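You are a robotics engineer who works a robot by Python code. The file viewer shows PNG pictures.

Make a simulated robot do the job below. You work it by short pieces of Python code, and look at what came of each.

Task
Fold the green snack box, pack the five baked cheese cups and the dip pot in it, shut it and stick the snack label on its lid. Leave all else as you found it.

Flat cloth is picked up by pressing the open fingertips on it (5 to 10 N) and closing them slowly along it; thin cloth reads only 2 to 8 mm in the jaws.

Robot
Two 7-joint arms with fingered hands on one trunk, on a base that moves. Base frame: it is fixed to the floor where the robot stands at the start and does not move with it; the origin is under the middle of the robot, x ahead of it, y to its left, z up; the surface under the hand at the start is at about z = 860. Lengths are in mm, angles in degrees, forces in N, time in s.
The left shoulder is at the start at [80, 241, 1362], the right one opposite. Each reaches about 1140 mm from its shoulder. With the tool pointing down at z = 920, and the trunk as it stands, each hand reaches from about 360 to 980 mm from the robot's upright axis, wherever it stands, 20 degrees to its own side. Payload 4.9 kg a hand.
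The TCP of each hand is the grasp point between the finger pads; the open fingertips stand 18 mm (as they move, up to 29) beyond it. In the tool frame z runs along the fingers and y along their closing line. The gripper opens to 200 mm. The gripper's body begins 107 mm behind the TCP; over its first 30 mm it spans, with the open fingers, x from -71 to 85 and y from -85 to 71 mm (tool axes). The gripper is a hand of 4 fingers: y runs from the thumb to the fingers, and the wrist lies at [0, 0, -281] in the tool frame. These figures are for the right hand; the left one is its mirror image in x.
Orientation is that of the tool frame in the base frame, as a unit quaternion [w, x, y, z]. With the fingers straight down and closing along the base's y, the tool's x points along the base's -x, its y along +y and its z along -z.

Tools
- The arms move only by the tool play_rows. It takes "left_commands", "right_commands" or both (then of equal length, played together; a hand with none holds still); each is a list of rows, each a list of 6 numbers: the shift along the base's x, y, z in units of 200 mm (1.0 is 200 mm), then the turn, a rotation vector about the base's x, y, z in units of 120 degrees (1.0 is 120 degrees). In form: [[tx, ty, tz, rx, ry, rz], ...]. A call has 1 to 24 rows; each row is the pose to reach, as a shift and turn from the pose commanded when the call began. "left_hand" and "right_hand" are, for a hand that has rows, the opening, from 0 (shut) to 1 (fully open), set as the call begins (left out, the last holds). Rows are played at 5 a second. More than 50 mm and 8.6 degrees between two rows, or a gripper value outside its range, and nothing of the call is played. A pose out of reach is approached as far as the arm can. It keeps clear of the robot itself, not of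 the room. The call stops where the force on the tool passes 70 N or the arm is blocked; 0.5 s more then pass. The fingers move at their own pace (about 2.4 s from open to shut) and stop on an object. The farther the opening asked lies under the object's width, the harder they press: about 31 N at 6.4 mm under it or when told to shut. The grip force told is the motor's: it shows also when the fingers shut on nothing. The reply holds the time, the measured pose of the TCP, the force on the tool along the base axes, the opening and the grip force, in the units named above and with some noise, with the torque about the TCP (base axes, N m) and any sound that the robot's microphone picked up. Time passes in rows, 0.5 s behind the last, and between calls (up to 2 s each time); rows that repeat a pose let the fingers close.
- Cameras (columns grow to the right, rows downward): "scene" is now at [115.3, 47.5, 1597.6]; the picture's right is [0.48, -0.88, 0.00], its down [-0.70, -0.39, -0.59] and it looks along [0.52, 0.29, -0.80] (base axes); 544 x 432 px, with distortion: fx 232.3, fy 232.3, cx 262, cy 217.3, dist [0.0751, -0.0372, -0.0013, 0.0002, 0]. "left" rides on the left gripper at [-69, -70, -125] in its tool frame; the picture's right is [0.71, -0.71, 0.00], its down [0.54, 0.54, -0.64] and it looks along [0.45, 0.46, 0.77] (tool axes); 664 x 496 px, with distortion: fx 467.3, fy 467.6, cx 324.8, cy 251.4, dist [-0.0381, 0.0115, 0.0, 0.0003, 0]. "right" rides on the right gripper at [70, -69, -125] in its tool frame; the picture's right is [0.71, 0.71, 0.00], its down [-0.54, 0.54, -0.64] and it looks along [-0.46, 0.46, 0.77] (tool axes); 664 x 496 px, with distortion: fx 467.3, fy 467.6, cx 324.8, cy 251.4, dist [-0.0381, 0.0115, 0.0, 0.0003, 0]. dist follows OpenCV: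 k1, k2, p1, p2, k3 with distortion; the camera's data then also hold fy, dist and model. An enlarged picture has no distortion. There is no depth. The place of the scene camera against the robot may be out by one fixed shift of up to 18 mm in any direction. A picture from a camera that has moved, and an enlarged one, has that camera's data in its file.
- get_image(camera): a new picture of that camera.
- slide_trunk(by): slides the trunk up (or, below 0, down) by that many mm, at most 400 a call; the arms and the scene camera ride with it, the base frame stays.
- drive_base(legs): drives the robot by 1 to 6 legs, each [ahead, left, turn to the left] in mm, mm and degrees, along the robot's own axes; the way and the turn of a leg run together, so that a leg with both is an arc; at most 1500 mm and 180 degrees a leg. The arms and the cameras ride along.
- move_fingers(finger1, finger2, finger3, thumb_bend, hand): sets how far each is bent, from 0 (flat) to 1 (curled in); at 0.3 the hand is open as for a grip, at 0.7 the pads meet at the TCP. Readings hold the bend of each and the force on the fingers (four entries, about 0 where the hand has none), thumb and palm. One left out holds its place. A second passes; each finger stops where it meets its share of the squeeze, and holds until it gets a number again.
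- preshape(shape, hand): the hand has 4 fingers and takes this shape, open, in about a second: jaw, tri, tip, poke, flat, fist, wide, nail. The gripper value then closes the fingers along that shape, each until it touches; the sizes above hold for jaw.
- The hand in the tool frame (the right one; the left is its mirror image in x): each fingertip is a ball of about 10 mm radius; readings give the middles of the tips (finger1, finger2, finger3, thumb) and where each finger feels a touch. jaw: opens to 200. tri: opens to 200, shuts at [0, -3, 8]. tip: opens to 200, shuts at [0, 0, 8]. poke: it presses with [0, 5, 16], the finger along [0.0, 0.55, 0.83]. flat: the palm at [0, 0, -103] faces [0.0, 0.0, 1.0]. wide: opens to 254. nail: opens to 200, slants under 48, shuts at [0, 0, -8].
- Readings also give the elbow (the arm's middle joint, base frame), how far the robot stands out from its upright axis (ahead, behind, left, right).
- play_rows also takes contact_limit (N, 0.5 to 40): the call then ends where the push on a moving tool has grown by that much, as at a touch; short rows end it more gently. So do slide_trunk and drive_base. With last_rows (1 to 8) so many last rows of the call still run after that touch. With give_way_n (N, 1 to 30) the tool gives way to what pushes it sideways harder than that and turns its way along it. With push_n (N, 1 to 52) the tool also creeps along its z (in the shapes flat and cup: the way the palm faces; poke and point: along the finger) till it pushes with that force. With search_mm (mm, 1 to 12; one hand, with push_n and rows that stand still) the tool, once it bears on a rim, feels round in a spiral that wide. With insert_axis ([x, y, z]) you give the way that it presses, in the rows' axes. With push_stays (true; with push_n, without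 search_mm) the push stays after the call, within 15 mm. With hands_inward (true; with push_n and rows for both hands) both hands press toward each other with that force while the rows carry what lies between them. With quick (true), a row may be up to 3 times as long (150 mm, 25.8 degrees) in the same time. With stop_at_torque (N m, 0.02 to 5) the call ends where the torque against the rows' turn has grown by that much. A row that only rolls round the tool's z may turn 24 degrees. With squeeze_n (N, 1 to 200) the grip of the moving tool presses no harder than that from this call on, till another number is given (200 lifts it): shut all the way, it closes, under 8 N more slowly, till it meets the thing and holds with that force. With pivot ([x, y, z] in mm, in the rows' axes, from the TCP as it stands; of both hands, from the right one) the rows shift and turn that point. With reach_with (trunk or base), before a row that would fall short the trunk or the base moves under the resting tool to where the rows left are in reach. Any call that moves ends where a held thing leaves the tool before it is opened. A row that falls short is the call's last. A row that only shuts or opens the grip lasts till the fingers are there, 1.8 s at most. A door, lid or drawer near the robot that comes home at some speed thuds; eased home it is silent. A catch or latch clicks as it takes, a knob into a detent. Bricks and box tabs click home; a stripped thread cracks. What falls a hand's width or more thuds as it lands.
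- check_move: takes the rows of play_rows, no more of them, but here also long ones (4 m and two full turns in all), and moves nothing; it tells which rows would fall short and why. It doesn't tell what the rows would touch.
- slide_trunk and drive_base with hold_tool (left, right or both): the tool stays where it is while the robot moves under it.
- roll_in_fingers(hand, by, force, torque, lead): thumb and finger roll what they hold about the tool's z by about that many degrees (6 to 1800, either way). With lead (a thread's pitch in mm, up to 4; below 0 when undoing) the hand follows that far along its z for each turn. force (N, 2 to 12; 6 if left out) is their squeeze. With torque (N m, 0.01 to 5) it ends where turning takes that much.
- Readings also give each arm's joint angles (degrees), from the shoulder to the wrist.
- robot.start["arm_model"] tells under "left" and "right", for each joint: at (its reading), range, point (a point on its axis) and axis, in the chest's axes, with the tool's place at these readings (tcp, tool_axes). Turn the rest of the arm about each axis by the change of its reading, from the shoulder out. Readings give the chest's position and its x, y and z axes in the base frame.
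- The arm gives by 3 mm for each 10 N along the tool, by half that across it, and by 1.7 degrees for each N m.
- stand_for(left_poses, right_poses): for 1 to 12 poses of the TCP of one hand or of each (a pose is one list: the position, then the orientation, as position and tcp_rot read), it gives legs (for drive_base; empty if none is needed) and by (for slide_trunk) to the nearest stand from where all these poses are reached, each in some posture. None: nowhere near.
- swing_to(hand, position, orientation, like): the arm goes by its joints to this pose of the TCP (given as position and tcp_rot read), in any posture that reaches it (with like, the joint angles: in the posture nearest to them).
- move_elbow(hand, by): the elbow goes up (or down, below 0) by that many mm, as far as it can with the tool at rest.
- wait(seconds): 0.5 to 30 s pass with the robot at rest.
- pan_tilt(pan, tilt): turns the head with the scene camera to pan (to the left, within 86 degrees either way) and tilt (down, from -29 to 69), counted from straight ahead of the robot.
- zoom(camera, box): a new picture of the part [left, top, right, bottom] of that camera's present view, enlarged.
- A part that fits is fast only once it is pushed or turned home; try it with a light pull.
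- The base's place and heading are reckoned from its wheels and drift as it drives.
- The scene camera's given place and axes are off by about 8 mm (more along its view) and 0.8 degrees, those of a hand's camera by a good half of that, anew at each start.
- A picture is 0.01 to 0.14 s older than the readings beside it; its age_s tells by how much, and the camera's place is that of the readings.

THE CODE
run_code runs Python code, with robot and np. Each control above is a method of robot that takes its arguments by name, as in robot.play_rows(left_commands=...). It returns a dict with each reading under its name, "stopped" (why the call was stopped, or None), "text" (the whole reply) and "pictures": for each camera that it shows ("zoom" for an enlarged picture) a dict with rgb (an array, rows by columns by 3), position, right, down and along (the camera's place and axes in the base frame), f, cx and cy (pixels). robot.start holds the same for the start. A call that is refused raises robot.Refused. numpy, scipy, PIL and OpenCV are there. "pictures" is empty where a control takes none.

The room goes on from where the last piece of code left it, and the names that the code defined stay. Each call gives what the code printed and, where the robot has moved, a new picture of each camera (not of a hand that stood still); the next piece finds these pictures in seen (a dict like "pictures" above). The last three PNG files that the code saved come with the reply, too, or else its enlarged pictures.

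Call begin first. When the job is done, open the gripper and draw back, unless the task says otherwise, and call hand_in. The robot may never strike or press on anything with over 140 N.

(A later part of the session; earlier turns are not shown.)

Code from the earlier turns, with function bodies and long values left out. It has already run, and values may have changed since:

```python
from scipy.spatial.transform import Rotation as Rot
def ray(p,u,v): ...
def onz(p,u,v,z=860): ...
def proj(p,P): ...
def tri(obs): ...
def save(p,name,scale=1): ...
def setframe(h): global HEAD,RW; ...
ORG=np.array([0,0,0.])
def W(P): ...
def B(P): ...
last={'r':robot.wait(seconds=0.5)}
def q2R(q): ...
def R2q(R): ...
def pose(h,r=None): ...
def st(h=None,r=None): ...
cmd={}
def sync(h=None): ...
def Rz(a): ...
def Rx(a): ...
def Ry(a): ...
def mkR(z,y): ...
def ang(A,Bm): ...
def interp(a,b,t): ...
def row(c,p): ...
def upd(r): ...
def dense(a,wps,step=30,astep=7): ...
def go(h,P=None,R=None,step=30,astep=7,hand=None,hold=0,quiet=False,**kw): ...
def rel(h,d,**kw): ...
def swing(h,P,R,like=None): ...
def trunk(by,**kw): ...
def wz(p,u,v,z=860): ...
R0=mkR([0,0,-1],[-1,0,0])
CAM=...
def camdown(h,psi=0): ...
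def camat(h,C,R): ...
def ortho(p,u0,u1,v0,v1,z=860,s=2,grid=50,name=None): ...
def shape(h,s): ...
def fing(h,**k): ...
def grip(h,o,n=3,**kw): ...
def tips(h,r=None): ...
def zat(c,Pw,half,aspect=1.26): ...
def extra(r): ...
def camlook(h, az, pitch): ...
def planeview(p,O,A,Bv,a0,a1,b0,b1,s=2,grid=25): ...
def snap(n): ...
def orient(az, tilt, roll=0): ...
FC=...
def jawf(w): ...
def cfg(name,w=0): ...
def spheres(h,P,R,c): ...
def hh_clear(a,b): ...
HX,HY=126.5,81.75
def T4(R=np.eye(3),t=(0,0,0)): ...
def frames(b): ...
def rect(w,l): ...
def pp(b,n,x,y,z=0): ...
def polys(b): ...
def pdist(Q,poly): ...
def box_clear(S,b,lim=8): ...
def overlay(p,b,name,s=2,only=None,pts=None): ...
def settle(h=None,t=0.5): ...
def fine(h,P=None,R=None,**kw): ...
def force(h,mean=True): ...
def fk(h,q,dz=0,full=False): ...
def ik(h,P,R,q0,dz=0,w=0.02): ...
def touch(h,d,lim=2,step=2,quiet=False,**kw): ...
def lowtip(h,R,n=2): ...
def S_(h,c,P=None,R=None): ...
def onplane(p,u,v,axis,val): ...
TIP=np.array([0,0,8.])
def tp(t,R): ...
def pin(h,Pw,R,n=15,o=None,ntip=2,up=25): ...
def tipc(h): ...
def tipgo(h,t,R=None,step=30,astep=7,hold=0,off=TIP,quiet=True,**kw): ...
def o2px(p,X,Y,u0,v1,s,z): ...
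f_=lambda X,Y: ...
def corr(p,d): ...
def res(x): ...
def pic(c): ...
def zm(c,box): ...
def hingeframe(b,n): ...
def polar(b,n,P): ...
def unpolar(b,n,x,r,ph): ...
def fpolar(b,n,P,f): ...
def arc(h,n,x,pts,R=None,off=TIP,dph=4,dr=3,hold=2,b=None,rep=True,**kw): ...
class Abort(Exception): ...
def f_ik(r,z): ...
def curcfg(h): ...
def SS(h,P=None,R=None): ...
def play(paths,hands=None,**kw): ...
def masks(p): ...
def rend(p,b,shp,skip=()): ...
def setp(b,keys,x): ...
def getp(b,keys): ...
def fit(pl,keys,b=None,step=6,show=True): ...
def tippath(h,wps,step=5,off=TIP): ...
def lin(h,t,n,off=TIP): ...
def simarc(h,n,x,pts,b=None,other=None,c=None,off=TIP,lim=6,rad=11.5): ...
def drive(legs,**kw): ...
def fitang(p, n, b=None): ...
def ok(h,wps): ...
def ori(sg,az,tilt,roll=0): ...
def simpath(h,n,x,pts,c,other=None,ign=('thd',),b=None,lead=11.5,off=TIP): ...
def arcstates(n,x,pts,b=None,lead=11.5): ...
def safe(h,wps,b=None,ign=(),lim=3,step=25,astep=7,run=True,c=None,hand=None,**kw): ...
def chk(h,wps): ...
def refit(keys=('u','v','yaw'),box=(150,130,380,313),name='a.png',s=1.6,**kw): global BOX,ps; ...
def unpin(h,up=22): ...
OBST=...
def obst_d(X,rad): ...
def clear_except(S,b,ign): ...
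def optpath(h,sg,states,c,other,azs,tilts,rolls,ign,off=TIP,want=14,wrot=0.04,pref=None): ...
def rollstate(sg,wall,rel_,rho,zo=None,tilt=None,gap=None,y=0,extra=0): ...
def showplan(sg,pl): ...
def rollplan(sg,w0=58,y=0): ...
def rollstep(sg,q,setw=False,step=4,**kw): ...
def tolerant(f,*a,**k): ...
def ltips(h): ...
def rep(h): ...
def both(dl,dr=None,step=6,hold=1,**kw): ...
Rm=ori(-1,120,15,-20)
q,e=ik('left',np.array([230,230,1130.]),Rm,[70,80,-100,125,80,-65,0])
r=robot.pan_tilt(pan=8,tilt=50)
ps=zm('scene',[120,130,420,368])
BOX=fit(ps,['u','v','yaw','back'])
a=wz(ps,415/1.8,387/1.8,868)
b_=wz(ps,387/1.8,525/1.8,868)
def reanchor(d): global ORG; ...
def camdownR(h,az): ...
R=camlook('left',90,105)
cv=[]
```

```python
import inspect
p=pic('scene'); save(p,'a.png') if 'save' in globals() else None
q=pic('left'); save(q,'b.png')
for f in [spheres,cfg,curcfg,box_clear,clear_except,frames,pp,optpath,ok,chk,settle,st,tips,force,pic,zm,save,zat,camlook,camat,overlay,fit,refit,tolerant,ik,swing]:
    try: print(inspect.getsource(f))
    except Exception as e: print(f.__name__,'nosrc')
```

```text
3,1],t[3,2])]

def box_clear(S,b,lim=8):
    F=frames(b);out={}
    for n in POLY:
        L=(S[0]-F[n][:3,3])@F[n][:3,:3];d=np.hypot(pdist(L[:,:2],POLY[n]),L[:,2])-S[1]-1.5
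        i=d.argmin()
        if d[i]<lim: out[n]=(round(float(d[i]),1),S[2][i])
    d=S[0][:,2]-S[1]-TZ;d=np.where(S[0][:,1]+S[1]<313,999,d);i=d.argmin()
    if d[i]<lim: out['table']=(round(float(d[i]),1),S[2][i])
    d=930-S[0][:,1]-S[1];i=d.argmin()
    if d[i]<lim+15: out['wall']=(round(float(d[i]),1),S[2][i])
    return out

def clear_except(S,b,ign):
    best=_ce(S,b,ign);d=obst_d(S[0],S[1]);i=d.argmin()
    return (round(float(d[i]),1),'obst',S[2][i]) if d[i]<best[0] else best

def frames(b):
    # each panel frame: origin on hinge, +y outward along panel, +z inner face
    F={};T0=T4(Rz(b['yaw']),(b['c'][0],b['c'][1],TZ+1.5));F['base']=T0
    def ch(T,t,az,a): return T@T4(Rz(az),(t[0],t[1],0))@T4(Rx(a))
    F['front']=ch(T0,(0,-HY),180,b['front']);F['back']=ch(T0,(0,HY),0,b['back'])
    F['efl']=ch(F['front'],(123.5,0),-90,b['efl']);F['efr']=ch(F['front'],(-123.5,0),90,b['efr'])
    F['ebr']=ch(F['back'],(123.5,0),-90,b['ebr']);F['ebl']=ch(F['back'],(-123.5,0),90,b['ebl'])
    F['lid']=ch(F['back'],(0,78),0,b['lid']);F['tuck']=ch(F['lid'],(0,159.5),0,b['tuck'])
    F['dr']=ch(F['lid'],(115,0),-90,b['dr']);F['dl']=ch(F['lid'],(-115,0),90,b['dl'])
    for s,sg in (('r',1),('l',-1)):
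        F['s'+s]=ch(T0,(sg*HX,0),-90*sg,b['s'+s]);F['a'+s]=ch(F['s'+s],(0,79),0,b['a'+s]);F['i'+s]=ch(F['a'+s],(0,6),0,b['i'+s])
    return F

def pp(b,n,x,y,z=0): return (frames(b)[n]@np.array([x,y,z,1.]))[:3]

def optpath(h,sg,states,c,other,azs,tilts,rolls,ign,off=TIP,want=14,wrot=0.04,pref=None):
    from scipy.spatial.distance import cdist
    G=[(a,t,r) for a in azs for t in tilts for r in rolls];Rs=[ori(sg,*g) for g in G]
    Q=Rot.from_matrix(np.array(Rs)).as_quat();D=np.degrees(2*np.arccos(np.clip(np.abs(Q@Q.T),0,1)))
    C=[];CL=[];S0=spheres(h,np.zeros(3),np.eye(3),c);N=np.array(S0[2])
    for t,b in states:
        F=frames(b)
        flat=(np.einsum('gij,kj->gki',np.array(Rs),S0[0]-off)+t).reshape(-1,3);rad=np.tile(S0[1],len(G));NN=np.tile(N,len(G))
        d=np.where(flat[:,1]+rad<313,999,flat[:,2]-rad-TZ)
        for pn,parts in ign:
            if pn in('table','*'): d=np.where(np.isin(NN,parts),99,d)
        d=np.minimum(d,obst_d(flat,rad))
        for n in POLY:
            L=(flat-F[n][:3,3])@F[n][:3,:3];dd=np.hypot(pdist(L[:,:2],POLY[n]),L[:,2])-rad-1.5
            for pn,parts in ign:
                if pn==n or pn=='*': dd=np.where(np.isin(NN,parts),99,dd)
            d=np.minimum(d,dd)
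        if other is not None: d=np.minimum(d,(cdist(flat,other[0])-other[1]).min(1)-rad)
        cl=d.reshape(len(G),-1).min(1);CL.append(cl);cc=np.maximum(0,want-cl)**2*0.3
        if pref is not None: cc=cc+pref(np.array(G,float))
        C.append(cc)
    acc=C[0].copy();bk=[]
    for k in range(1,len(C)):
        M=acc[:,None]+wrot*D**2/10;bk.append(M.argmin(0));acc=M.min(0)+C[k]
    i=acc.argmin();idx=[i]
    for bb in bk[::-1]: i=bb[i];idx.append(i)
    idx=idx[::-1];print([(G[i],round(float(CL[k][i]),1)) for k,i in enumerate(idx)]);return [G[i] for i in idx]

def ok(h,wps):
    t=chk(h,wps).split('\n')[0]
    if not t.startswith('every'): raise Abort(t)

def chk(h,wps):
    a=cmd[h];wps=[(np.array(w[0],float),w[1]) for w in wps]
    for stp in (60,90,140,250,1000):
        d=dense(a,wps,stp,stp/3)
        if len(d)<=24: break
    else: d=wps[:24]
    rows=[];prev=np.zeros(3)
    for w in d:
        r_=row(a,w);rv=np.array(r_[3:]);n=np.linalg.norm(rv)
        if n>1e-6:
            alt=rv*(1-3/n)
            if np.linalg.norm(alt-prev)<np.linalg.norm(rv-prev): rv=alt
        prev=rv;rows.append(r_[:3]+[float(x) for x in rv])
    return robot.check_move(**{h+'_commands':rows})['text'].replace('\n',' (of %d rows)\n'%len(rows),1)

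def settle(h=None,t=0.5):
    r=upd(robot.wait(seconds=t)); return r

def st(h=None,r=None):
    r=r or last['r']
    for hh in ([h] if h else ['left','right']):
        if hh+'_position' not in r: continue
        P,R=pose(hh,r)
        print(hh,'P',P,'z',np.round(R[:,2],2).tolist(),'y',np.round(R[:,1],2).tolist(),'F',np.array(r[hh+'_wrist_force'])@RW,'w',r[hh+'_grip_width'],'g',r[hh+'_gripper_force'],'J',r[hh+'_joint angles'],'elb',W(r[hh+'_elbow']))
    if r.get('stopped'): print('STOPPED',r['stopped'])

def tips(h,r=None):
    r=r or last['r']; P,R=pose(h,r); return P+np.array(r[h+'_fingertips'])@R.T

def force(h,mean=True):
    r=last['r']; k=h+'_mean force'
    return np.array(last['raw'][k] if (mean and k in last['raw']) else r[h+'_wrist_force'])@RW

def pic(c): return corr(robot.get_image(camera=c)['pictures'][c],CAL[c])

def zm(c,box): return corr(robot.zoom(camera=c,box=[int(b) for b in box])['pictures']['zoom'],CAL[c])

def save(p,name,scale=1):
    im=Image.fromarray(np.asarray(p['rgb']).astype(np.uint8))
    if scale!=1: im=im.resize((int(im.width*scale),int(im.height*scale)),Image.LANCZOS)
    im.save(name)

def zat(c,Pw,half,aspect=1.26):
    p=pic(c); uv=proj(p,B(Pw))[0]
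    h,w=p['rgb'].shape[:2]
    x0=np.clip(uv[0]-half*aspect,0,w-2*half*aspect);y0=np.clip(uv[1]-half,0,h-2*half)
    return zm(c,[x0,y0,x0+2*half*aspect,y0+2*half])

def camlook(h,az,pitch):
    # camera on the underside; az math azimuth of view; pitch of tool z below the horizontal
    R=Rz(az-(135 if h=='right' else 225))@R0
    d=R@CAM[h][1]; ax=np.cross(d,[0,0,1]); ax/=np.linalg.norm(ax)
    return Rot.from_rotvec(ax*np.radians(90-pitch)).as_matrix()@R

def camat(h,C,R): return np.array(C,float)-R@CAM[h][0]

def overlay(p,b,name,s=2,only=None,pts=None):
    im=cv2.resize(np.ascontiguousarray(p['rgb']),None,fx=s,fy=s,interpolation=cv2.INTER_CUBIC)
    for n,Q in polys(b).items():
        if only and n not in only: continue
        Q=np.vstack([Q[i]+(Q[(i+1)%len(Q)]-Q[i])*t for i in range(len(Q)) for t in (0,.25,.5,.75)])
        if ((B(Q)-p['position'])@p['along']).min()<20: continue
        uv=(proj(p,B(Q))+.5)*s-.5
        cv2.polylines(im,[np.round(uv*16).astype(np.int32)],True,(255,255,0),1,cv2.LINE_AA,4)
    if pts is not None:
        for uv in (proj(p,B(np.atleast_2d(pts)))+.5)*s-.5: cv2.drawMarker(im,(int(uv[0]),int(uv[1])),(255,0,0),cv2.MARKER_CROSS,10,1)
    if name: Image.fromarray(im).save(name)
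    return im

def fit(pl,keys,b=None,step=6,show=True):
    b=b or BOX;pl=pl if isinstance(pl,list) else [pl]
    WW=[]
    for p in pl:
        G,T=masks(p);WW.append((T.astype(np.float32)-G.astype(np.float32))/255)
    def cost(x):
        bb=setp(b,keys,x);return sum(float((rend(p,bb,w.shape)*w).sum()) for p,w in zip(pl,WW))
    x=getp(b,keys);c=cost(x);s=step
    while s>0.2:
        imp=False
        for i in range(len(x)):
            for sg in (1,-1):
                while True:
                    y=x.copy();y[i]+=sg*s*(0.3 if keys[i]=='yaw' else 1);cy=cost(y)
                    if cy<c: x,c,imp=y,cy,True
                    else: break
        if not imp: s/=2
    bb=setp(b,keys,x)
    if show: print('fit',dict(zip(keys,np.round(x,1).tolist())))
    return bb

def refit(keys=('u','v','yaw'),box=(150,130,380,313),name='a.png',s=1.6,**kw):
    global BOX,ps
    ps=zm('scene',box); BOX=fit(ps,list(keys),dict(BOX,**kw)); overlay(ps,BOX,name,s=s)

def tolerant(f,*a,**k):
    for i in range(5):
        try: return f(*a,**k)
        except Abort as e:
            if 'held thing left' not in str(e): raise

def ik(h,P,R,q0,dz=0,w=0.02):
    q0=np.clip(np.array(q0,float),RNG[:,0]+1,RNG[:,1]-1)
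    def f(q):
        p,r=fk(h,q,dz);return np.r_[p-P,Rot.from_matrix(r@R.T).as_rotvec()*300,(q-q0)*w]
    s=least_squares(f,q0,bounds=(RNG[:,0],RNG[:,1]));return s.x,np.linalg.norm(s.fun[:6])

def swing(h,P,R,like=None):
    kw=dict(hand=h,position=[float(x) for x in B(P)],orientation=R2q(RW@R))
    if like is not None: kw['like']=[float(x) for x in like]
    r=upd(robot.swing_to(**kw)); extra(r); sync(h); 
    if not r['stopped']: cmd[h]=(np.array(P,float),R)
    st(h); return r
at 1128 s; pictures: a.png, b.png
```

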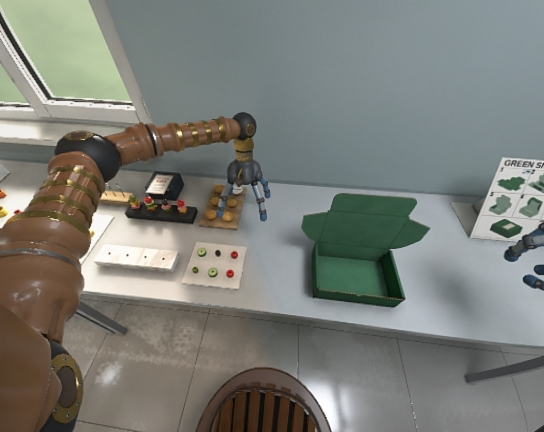

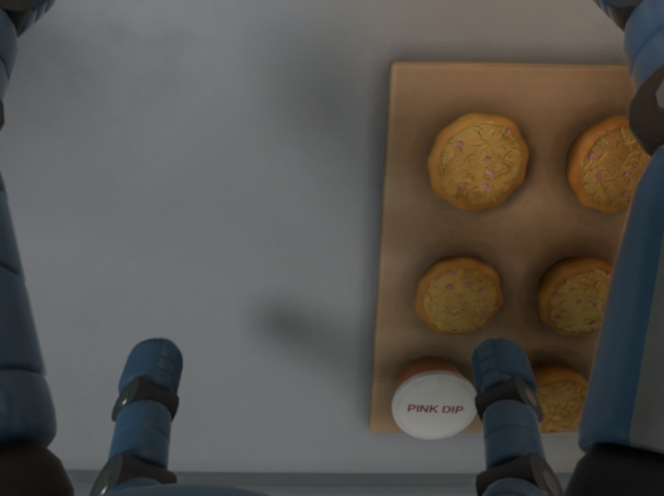

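```python
st()
z=zm('scene',[460,145,544,245]); save(z,'a.png')
import os; print(os.listdir('.'))
```

```text
left P [170.6 664.  974.9] z [-0.0, -0.26, -0.97] y [0.71, 0.68, -0.18] F [-1.1  0.5  0.1] w 199.3 g 0.0 J [32.6, 83.3, -98.8, 77.4, 96.3, -90.2, 1.6] elb [-102.9  429.9 1322.4]
right P [ 904.5  414.4 1121.5] z [-0.29, 0.17, -0.94] y [-0.94, 0.15, 0.32] F [ 0.1 -0.1 -0.7] w 60.3 g 0.0 J [100.7, 81.3, -82.6, 112.7, 100.0, -87.1, -69.8] elb [1006.2  -48.3 1318.6]
['now.json', '.link', '.new', 'a.png', '.mark', 'c.png', '.shown', 'printed.txt', 'pics', 'b.png']
at 1128 s; pictures: a.png
```

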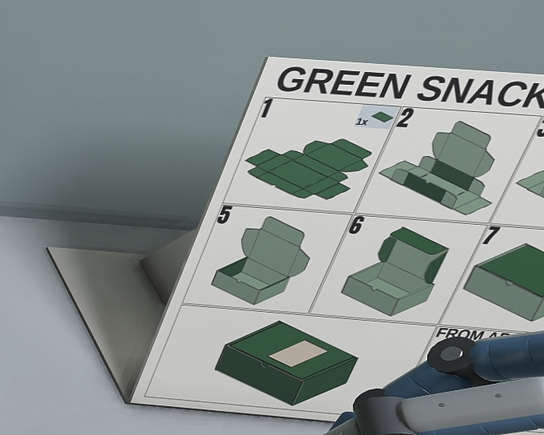

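```python
r=upd(robot.pan_tilt(pan=-35,tilt=35))
p=pic('scene'); save(p,'a.png')
z=zat('scene',[1250,820,1000],62); save(z,'b.png',2)
r=upd(robot.pan_tilt(pan=8,tilt=50))
```

```text
at 1131 s; pictures: scene, a.png, b.png
```

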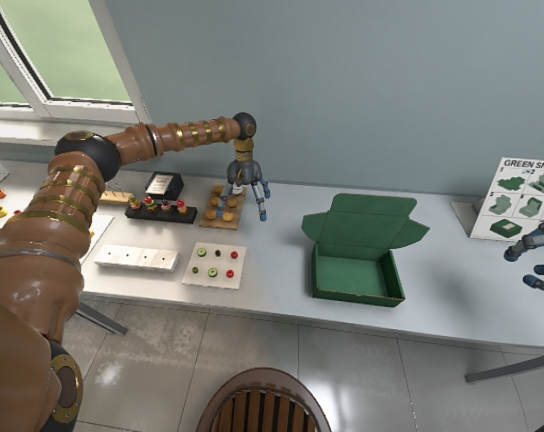

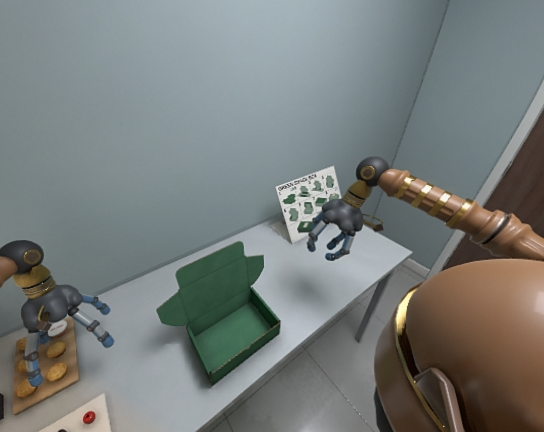

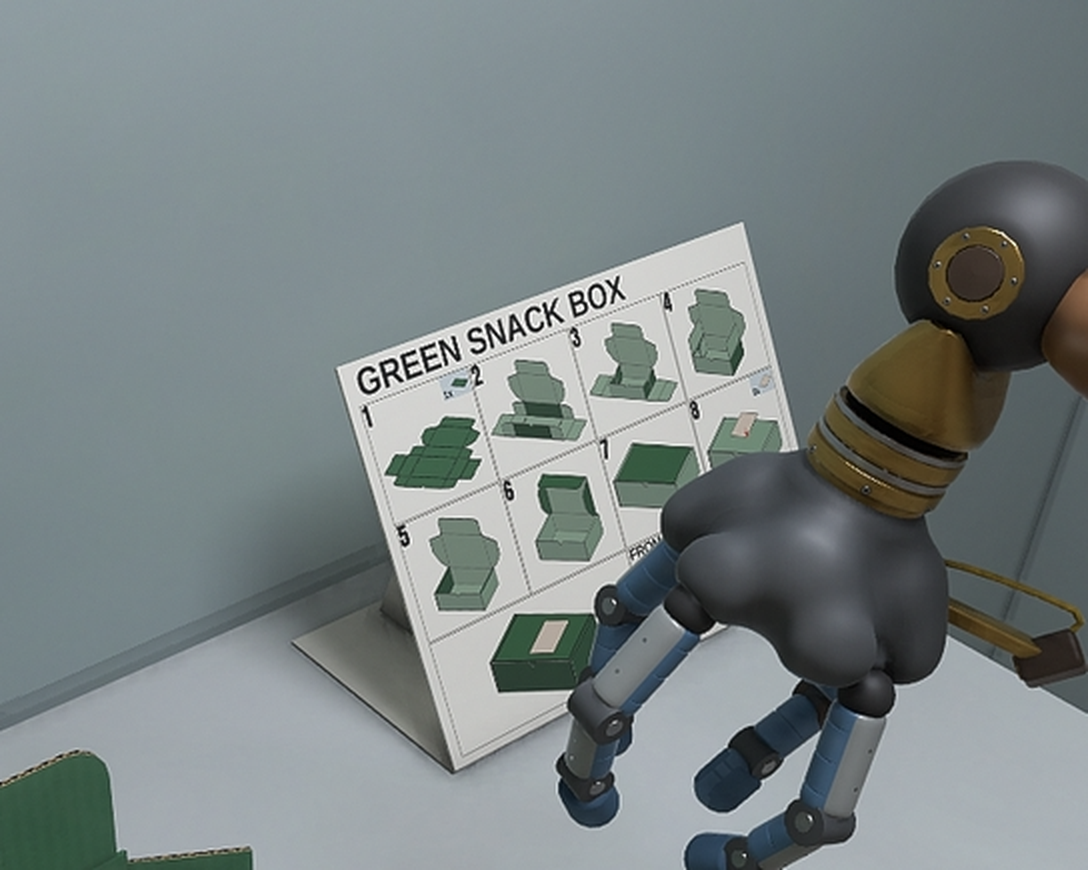

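```python
def tiltR(R,tx,ty):
    # lean the wrist toward +u by tx deg and toward +v by ty deg
    return Rot.from_rotvec(np.radians([-ty,tx,0])).as_matrix()@R
RV=ori(-1,180,0,-45)
print(RV.round(2), RV@np.array([-76,-76,-138]))
print(jawf(50),jawf(62),jawf(70))
for sl in [(-58,38),(0,38),(58,38),(-58,-19),(0,-19),(58,-19)]:
    t=pp(BOX,'base',sl[0],sl[1],1.5+14)
    res=[]
    for tx in (-6,-3,0,3,6):
        for ty in (-8,-6,-3,0,3,6):
            if np.hypot(tx,ty)>8.6: continue
            R=tiltR(RV,tx,ty)
            S=spheres('left',t-R@TIP,R,cfg('jaw',60))
            c=box_clear(S,BOX,30);c.pop('base',None);c.pop('table',None)
            k=min(c,key=lambda k:c[k][0]) if c else None
            res.append((c[k][0] if c else 30,tx,ty,k,c[k][1] if c else ''))
    res.sort(reverse=True);print(sl,res[:3],[r for r in res if r[1]==0 and r[2]==0])
```

```text
[[ 0.7  0.7  0. ]
 [ 0.7 -0.7  0. ]
 [ 0.   0.  -1. ]] [-107.5   -0.2  138. ]
[(np.float64(66.0), np.float64(-51.0)), (np.float64(44.0), np.float64(-15.5)), (np.float64(35.0), np.float64(8.0))] [(np.float64(71.03999999999999), np.float64(-51.72)), (np.float64(49.76), np.float64(-15.86)), (np.float64(41.0), np.float64(8.0))] [(np.float64(74.4), np.float64(-52.2)), (np.float64(53.599999999999994), np.float64(-16.1)), (np.float64(45.0), np.float64(8.0))]
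(-58, 38) [(-3.3, 0, -8, 'lid', 'thp'), (-3.6, 3, -8, 'back', 'f3p'), (-3.6, -3, -8, 'back', 'thp')] [(-16.7, 0, 0, 'lid', 'palm')]
(0, 38) [(-3.3, 0, -8, 'lid', 'thp'), (-3.6, 3, -8, 'back', 'f3p'), (-3.6, -3, -8, 'back', 'thp')] [(-16.7, 0, 0, 'lid', 'palm')]
(58, 38) [(-3.3, 0, -8, 'lid', 'thp'), (-3.6, 3, -8, 'back', 'f3p'), (-3.6, -3, -8, 'back', 'thp')] [(-16.7, 0, 0, 'lid', 'palm')]
(-58, -19) [(6.6, 6, 6, 'il', 'thp'), (6.2, 6, 3, 'front', 'f2p'), (3.5, 3, 3, 'il', 'thp')] [(0.4, 0, 0, 'il', 'thp')]
(0, -19) [(10.0, 0, 6, 'front', 'f2p'), (9.7, 3, 6, 'front', 'f2p'), (9.7, -3, 6, 'front', 'f1p')] [(3.2, 0, 0, 'front', 'f1p')]
(58, -19) [(6.6, -6, 6, 'ir', 'f3p'), (6.2, -6, 3, 'front', 'f1p'), (3.5, -3, 3, 'ir', 'f3p')] [(0.4, 0, 0, 'ir', 'f3p')]
at 1131 s; pictures: none, as the robot has not moved
```

```python
OB0=dict(OBST)
OBST.pop('cups');OBST['skewers']=([-420,560,860],[-45,860,960])
RB=tiltR(RV,0,-8)
safe('left',[([130,660,1000],RV),(np.array([95,659,945.])-RB@TIP,RB)],hand=0.36)
fine('left')
q=pic('left');save(q,'a.png',1.5);cv.append(q)
ortho(q,-60,160,600,760,z=893,s=4,grid=25,name='b.png')
print(tips('left'))
```

```text
left P [ 95.4 656.6 953.3] z [-0.0, 0.14, -0.99] y [0.71, -0.7, -0.1] F [-0.5 -0.6 -0.4] w 70.9 g 0.1 J [50.1, 83.5, -103.4, 102.1, 73.8, -73.9, -77.2] elb [-218.4  355.2 1323.5]
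[[ 63.1 624.5 941. ]
 [128.4 624.9 940.9]
 [127.7 690.5 949.7]
 [ 62.3 689.7 950.4]]
at 1136 s; pictures: scene, left, a.png, b.png
```

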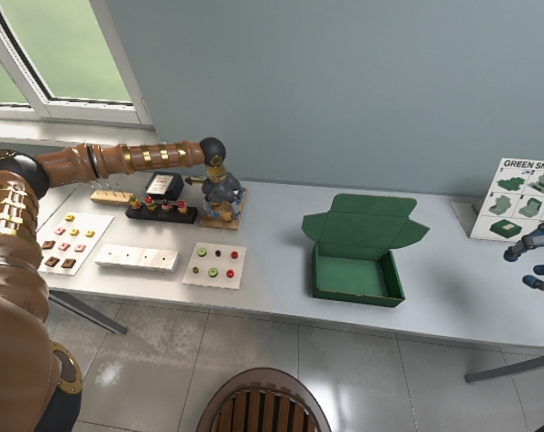

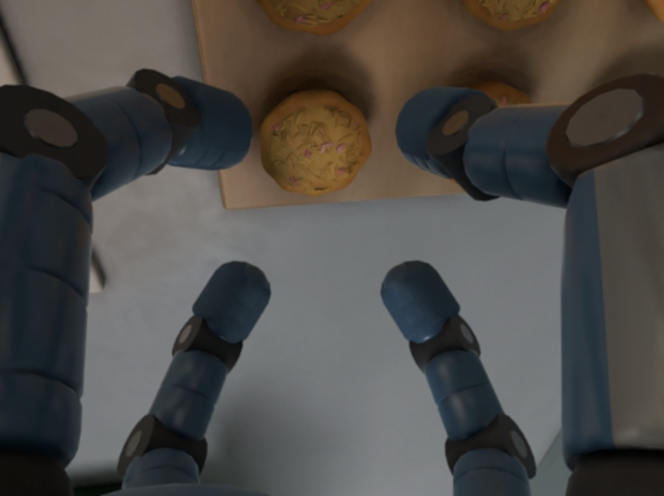

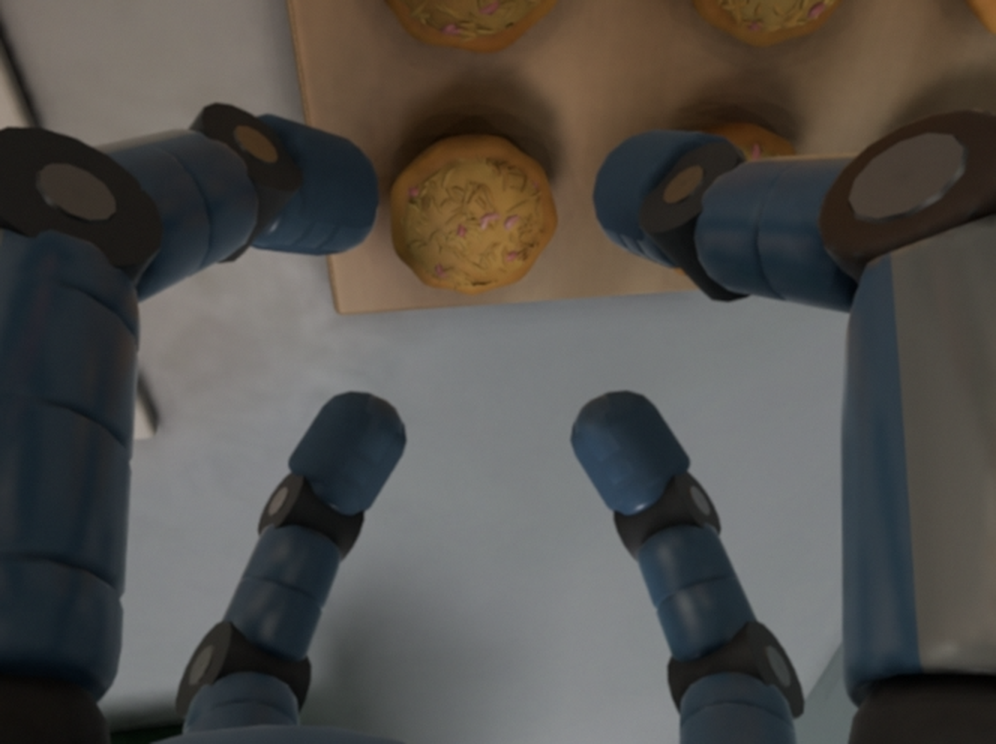

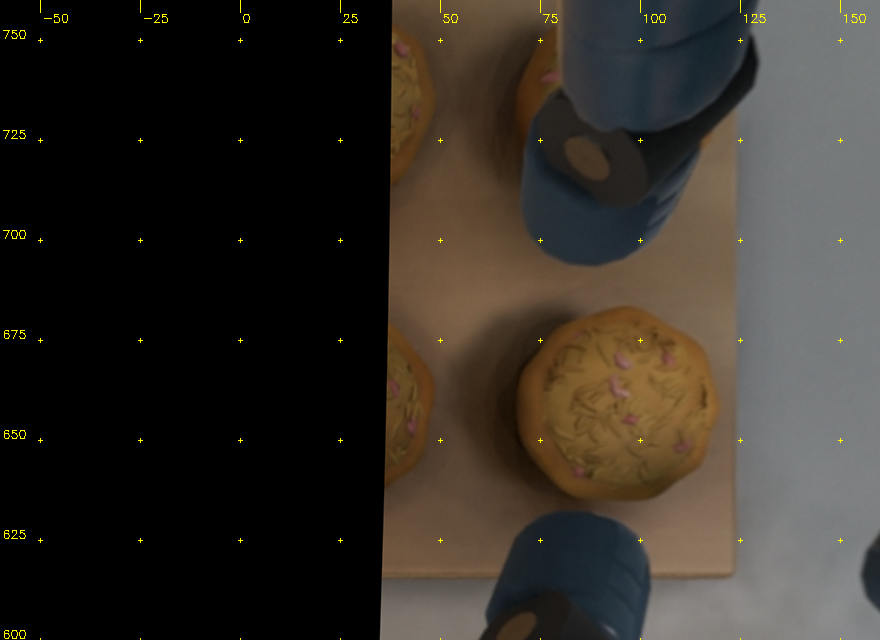

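```python
h='left'
go(h,np.array([94.8,659,915.])-RB@TIP,RB,hand=0.33,hold=1,quiet=True)
fine(h); print(tips(h).mean(0))
s=touch(h,[0,0,-34],lim=2,step=2)
print(last['r']['text'][-900:])
```

```text
left P [ 96.1 658.3 923.3] z [-0.0, 0.14, -0.99] y [0.71, -0.7, -0.1] F [-0.3 -0.6 -0.5] w 65.1 g 0.0 J [49.5, 81.3, -105.7, 100.3, 71.0, -71.8, -77.1] elb [-211.9  354.5 1309.7]
[ 96.1 659.4 915.7]
  >> stopped in row 16 (left hand): the force on the tool changed by as much as was asked; the commanded pose now lies on the row's line, as far along as the tool got
left stop True P [ 95.6 659.4 896.7] F [-0.3 -0.   0.4] 
 tips [[65.6, 630.6, 884.7], [126.0, 630.5, 884.4], [125.7, 690.4, 893.4], [64.8, 690.6, 893.9]] [0.0, 0.0, 0.0, 0.0, 0.0, 0.1]
-107.0, 98.6, 69.0, -70.5, -77.5]
left_elbow: [119.7, 389.4, 1293.1]
right_position: [933.2, -371.0, 1121.2]
right_tcp_rot: [0.01, -0.284, 0.943, 0.173]
right_wrist_force: [0.3, 0.3, -0.5]
right_mean force: [-0.14, 0.02, 0.11]
right_moment: [0.0, -0.03, 0.02]
right_grip_width: 60.3
right_gripper_force: 0.1
right_shape: jaw
right_bend: [0.58, 0.58, 0.58, 0.58]
right_finger forces: [0.1, 0.0, 0.1, 0.0, 0.1, 0.1]
right_fingertips: [[39.2, -0.8, 8.3], [0.0, 40.0, 8.0], [-39.5, 0.8, 7.8], [0.7, -38.7, 7.8]]
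right_joint angles: [100.7, 80.9, -83.1, 112.6, 99.5, -86.8, -70.0]
right_elbow: [672.5, -765.9, 1320.2]
trunk travel left (down, up): [-405.0, 435.0]
robot x, y, heading: [190.0, -283.7, 42.1]
stands out: [779.0, 300.0, 624.0, 759.0]
chest position: [193.7, -278.9, 1387.1]
chest axes: [[0.7457, 0.6663, -0.0035], [-0.6663, 0.7457, 0.0012], [0.0034, 0.0014, 1.0]]
head pan, tilt: [8.0, 50.0]
at 1142 s; pictures: scene, left
```

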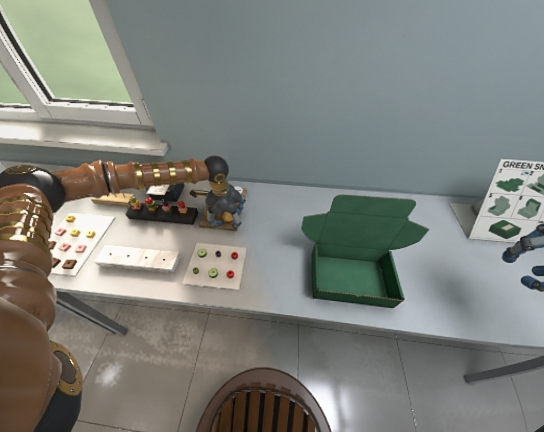

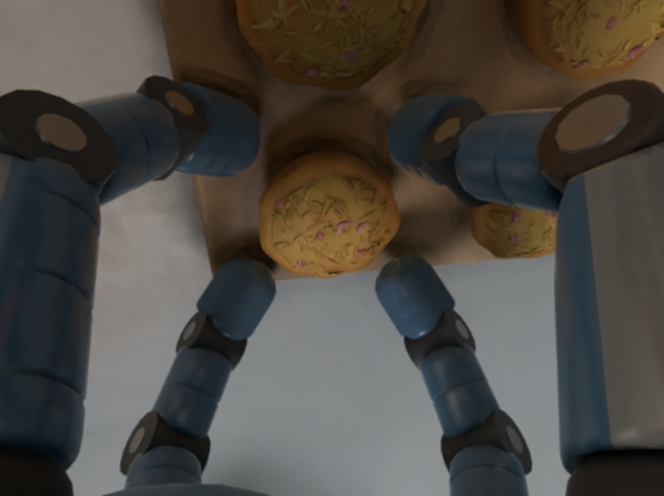

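```python
q2=pic('left'); cv.append(q2)
for a,b in zip([(325,147),(340,148),(308,154),(343,171),(293,181),(277,129)],[(340,226),(363,226),(320,235),(361,253),(300,265),(280,204)]):
    try: print(tri([(q,*a),(q2,*b)]))
    except Exception as e: print(e);break
z=zm('left',[220,120,440,300]);save(z,'a.png',1.5)
z=zat('scene',[60,700,885],20);save(z,'b.png',1.5)
```

```text
(array([550.9, 386.1, 894.2]), array([0.2, 0.2]))
(array([556. , 391. , 895.5]), array([0.5, 0.5]))
(array([547. , 379.5, 895.7]), array([0., 0.]))
(array([564.5, 383.2, 895.7]), array([0.4, 0.4]))
(array([551.3, 364.9, 894.7]), array([0.1, 0.1]))
(array([531.9, 377.2, 888.1]), array([0., 0.]))
at 1142 s; pictures: a.png, b.png
```

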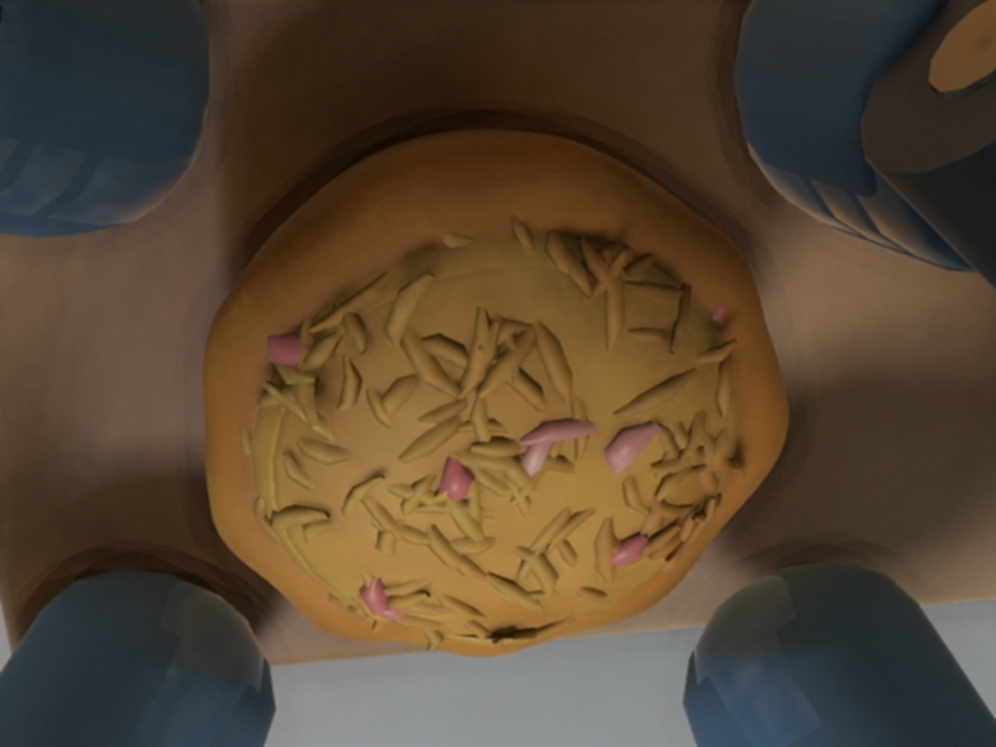

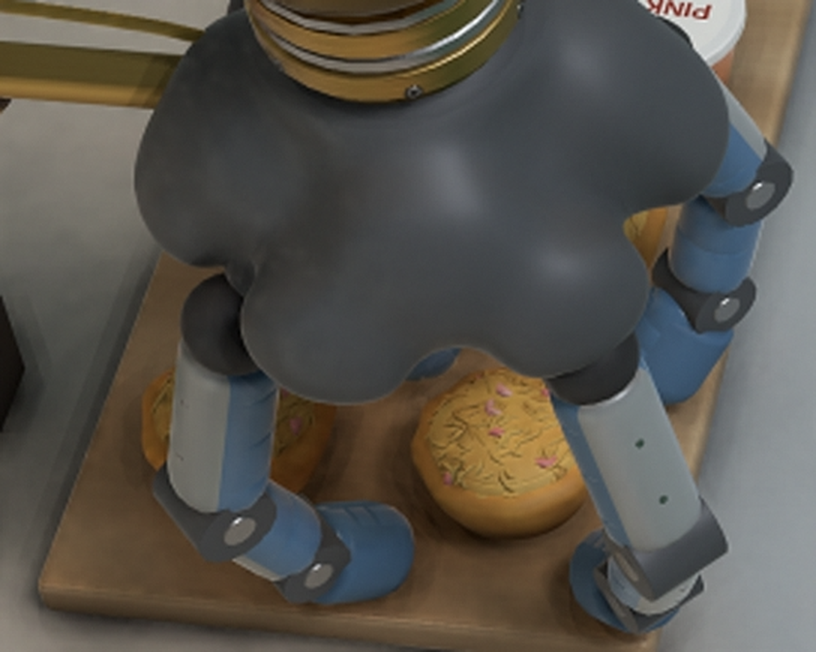

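```python
RG=tiltR(RV,0,-4)
go(h,np.array([94.5,659,887.0])-RG@TIP,RG,step=3,astep=2,hold=1,quiet=True);fine(h)
print(tips(h))
r=grip(h,0.0,n=10,squeeze_n=4); settle(); st(h); print(tips(h),last['r']['left_finger forces'])
```

```text
left P [ 94.5 658.  896. ] z [-0.01, 0.07, -1.0] y [0.71, -0.7, -0.05] F [ 0.1 -0.3  0.7] w 65.5 g 0.1 J [47.4, 79.1, -106.0, 94.8, 73.9, -72.9, -81.0] elb [-198.7  365.8 1291.6]
[[ 64.6 628.4 886.4]
 [125.  628.3 885.9]
 [124.7 688.7 890.2]
 [ 63.7 688.9 890.9]]
left P [ 94.5 658.  895.9] z [-0.01, 0.07, -1.0] y [0.71, -0.7, -0.05] F [-0.4  0.1  0.8] w 43.8 g 3.9 J [47.4, 79.1, -106.0, 94.8, 73.9, -72.9, -81.0] elb [-198.7  365.8 1291.6]
[[ 70.8 634.9 886. ]
 [117.6 636.2 886.6]
 [115.3 679.1 889. ]
 [ 72.1 679.3 888.9]] [3.6, 3.1, 4.1, 0.0, 3.7, 0.0]
at 1148 s; pictures: scene, left
```

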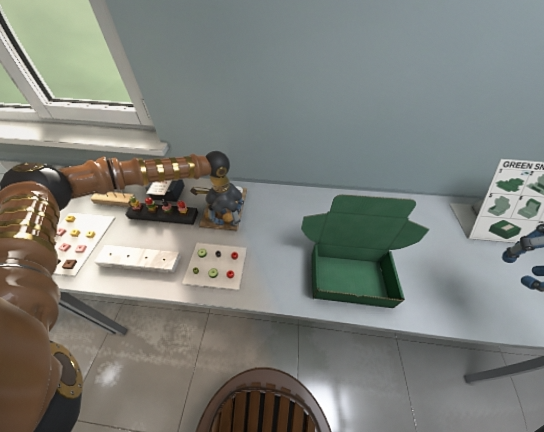

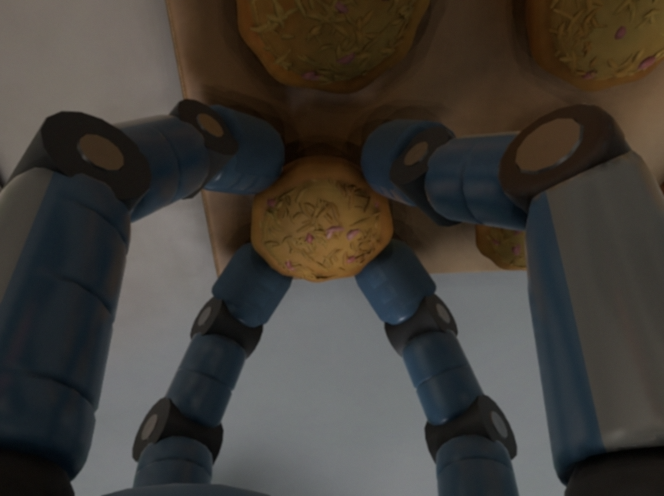

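```python
gz=tips(h).mean(0)[2]; print(gz)
go(h,cmd[h][0]+[0,0,30],step=6,quiet=True)
go(h,[94.5,655,1000],step=20); print(last['r']['left_finger forces'])
def slotpose(x,y,tx,ty,z):
    R=tiltR(RV,tx,ty); t=pp(BOX,'base',x,y,0); t[2]=z; return t-R@TIP,R
P,R=slotpose(57,20,-2,-6,975)
safe(h,[([250,480,1000],RG),([480,470,1000],None),(P,R)],step=25)
fine(h)
refit(box=(280,170,460,313))
```

```text
887.616994517389
left P [  94.7  654.8 1000.1] z [-0.0, 0.07, -1.0] y [0.71, -0.7, -0.05] F [ 0.4 -0.1  0.3] w 44.1 g 3.7 J [49.2, 85.7, -99.8, 100.7, 80.4, -78.9, -79.6] elb [-211.9  359.  1350.2]
[3.9, 2.9, 3.9, 0.0, 3.8, 0.1]
left P [622.4 479.2 983.6] z [0.03, 0.1, -0.99] y [0.71, -0.7, -0.05] F [-0.6 -0.2 -0.5] w 44.1 g 4.1 J [-7.2, 80.1, -94.7, 86.7, 74.1, -83.5, -37.5] elb [ 198.   456.2 1310.5]
fit {'u': 568.0, 'v': 458.2, 'yaw': 0.1}
at 1157 s; pictures: scene, left, a.png
```

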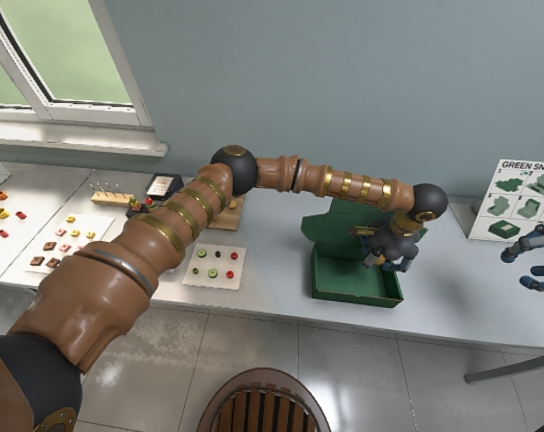

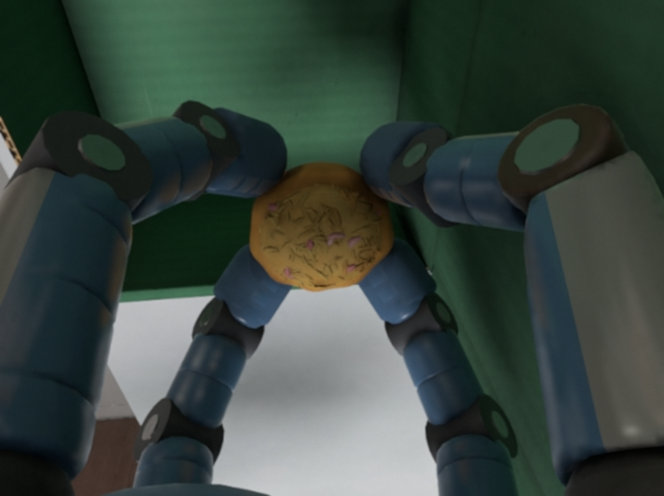

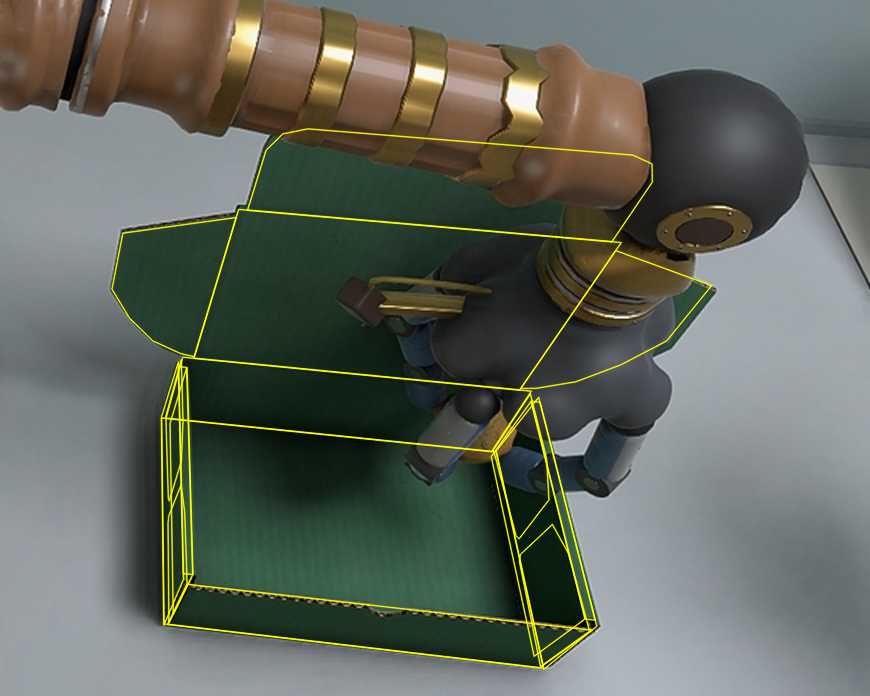

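```python
BOX['c']=np.array([567.5,459.3])
P,R=slotpose(57,29,-1.5,-6,892)
print(box_clear(spheres(h,*slotpose(57,29,-1.5,-6,877.5),cfg('jaw',56)),BOX,20))
safe(h,[(P,R)],step=12,lim=1); fine(h); print(tips(h).mean(0))
s=touch(h,[0,0,-18],lim=1.5,step=1.5)
print(tips(h).mean(0))
```

```text
{'base': (-0.0, 'f1d'), 'back': (4.3, 'thp'), 'lid': (4.3, 'thp'), 'efr': (7.1, 'f2p'), 'ebr': (8.3, 'f3p'), 'dr': (7.9, 'f3p'), 'sr': (10.1, 'f2p'), 'ar': (4.4, 'f3p'), 'ir': (4.1, 'f2p'), 'table': (3.0, 'f1d')}
left P [623.9 488.6 900.5] z [0.03, 0.11, -0.99] y [0.71, -0.7, -0.06] F [0.1 0.2 0. ] w 43.4 g 4.0 J [-8.5, 75.1, -98.5, 81.2, 69.6, -78.2, -39.4] elb [ 204.8  444.8 1264.8]
[623.6 488.9 892.6]
  >> stopped in row 12 (left hand): the force on the tool changed by as much as was asked; the commanded pose now lies on the row's line, as far along as the tool got
left stop True P [624.2 489.  885.3] F [ 0.2 -0.2 -0. ] 
 tips [[602.4, 468.9, 874.8], [646.3, 467.1, 875.6], [645.4, 511.3, 880.0], [602.6, 510.6, 879.4]] [4.0, 3.5, 3.5, 0.1, 2.4, 0.1]
[624.2 489.5 877.5]
at 1164 s; pictures: scene, left
```

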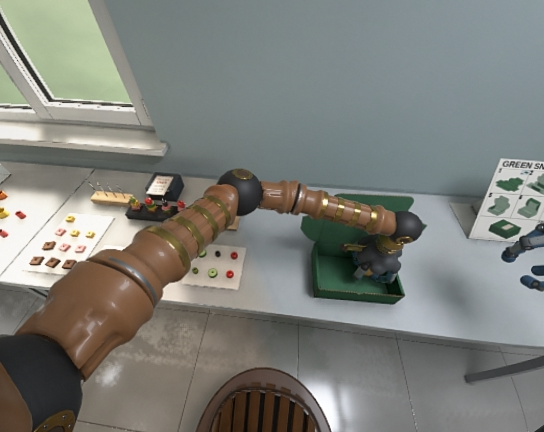

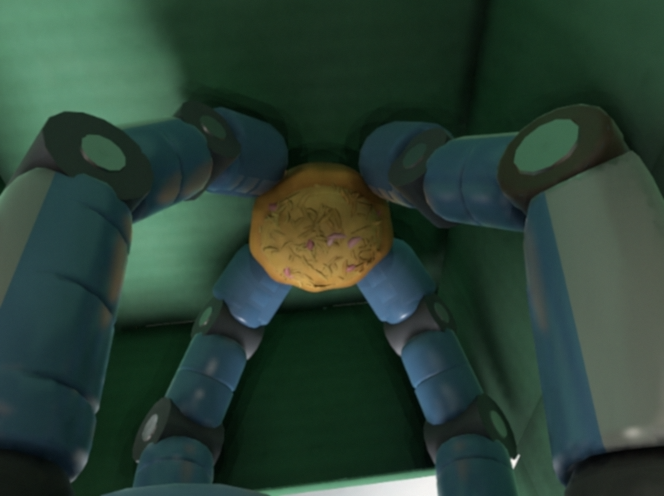

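```python
r=grip(h,0.28,n=6); settle(); print(last['r']['left_finger forces'],last['r']['left_grip_width'],force(h))
go(h,cmd[h][0]+[0,0,30],step=6,quiet=True)
safe(h,[(cmd[h][0]+[-3,-8,75],None)],step=15,lim=1)
q=pic('left');save(q,'b.png')
safe(h,[([480,470,1000],RG),([250,480,1000],None),([95,700,1000],None),(np.array([95,737,935.])-RG@TIP,RG)],step=35,hand=0.33)
fine(h)
refit(box=(280,170,460,313))
q=pic('left');ortho(q,20,160,690,860,z=891,s=4,grid=25,name='c.png')
```

```text
[2.0, 0.0, 1.0, 0.0, 0.0, 0.1] 56.1 [-0.6  0.4  1.8]
left P [ 94.9 736.2 944.2] z [0.0, 0.07, -1.0] y [0.71, -0.71, -0.05] F [-0.6  0.6 -0.1] w 65.5 g 0.1 J [41.3, 81.5, -100.4, 82.3, 79.8, -75.5, -89.8] elb [-159.2  396.7 1312.3]
fit {'u': 570.9, 'v': 470.2, 'yaw': 1.5}
at 1178 s; pictures: scene, left, b.png, a.png, c.png
```

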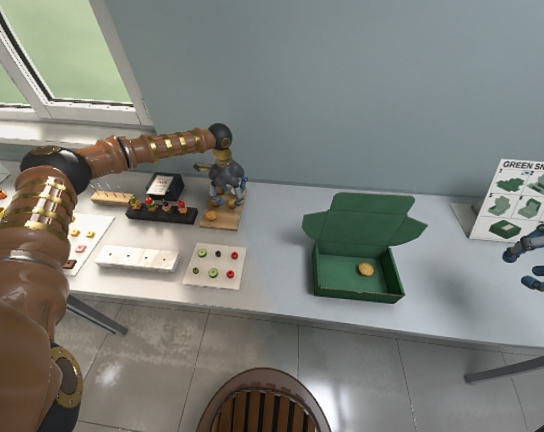

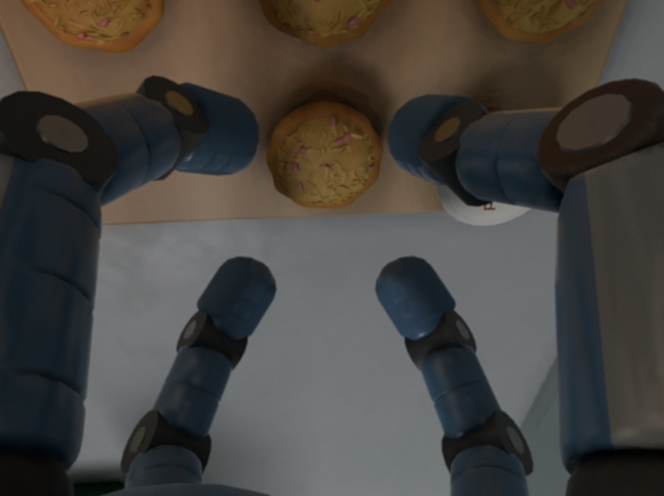

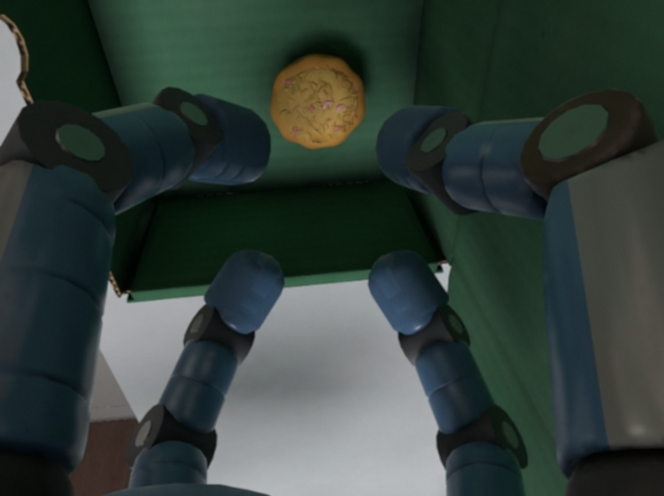

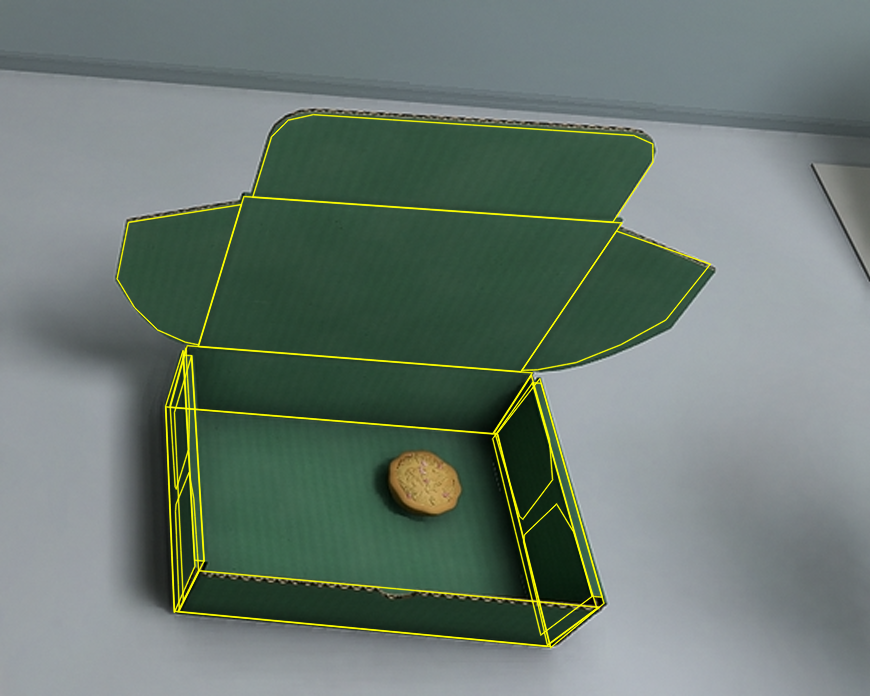

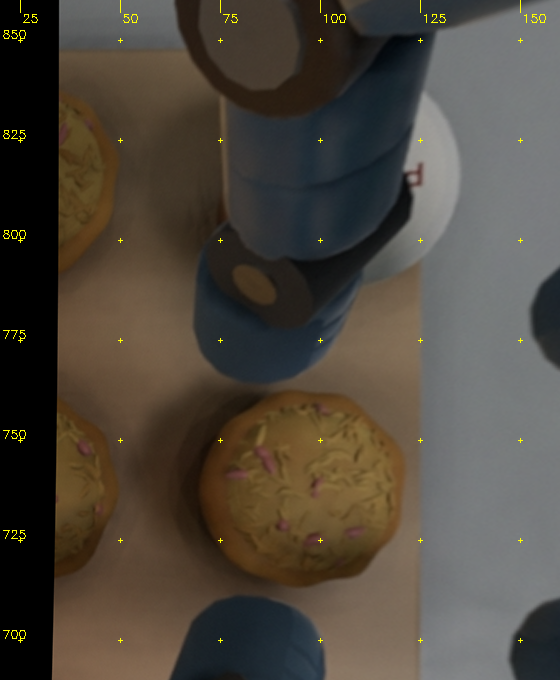

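```python
c1=wz(ps,425/1.6,480/1.6,884);print(c1,(np.linalg.inv(frames(BOX)['base'])@np.r_[c1,1])[:3])
b2=fit(ps,['u','v','yaw','back','lid'],BOX);overlay(ps,b2,'a.png',s=2)
print(sorted(os.listdir('pics'))[-12:]); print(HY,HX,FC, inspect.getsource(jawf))
```

```text
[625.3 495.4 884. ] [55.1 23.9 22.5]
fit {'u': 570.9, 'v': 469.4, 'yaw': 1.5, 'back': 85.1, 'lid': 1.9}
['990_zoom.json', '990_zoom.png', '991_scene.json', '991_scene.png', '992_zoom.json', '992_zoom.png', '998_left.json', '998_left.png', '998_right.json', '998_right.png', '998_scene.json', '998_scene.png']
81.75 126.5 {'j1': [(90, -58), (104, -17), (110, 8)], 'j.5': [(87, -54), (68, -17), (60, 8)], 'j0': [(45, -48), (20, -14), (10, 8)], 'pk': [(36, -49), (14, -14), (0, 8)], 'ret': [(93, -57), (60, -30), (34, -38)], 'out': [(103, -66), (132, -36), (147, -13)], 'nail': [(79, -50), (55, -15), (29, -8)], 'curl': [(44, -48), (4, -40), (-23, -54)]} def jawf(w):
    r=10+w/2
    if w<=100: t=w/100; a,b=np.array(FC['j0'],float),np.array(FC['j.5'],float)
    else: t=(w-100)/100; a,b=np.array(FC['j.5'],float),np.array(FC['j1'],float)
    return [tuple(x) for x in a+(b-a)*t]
at 1178 s; pictures: a.png
```

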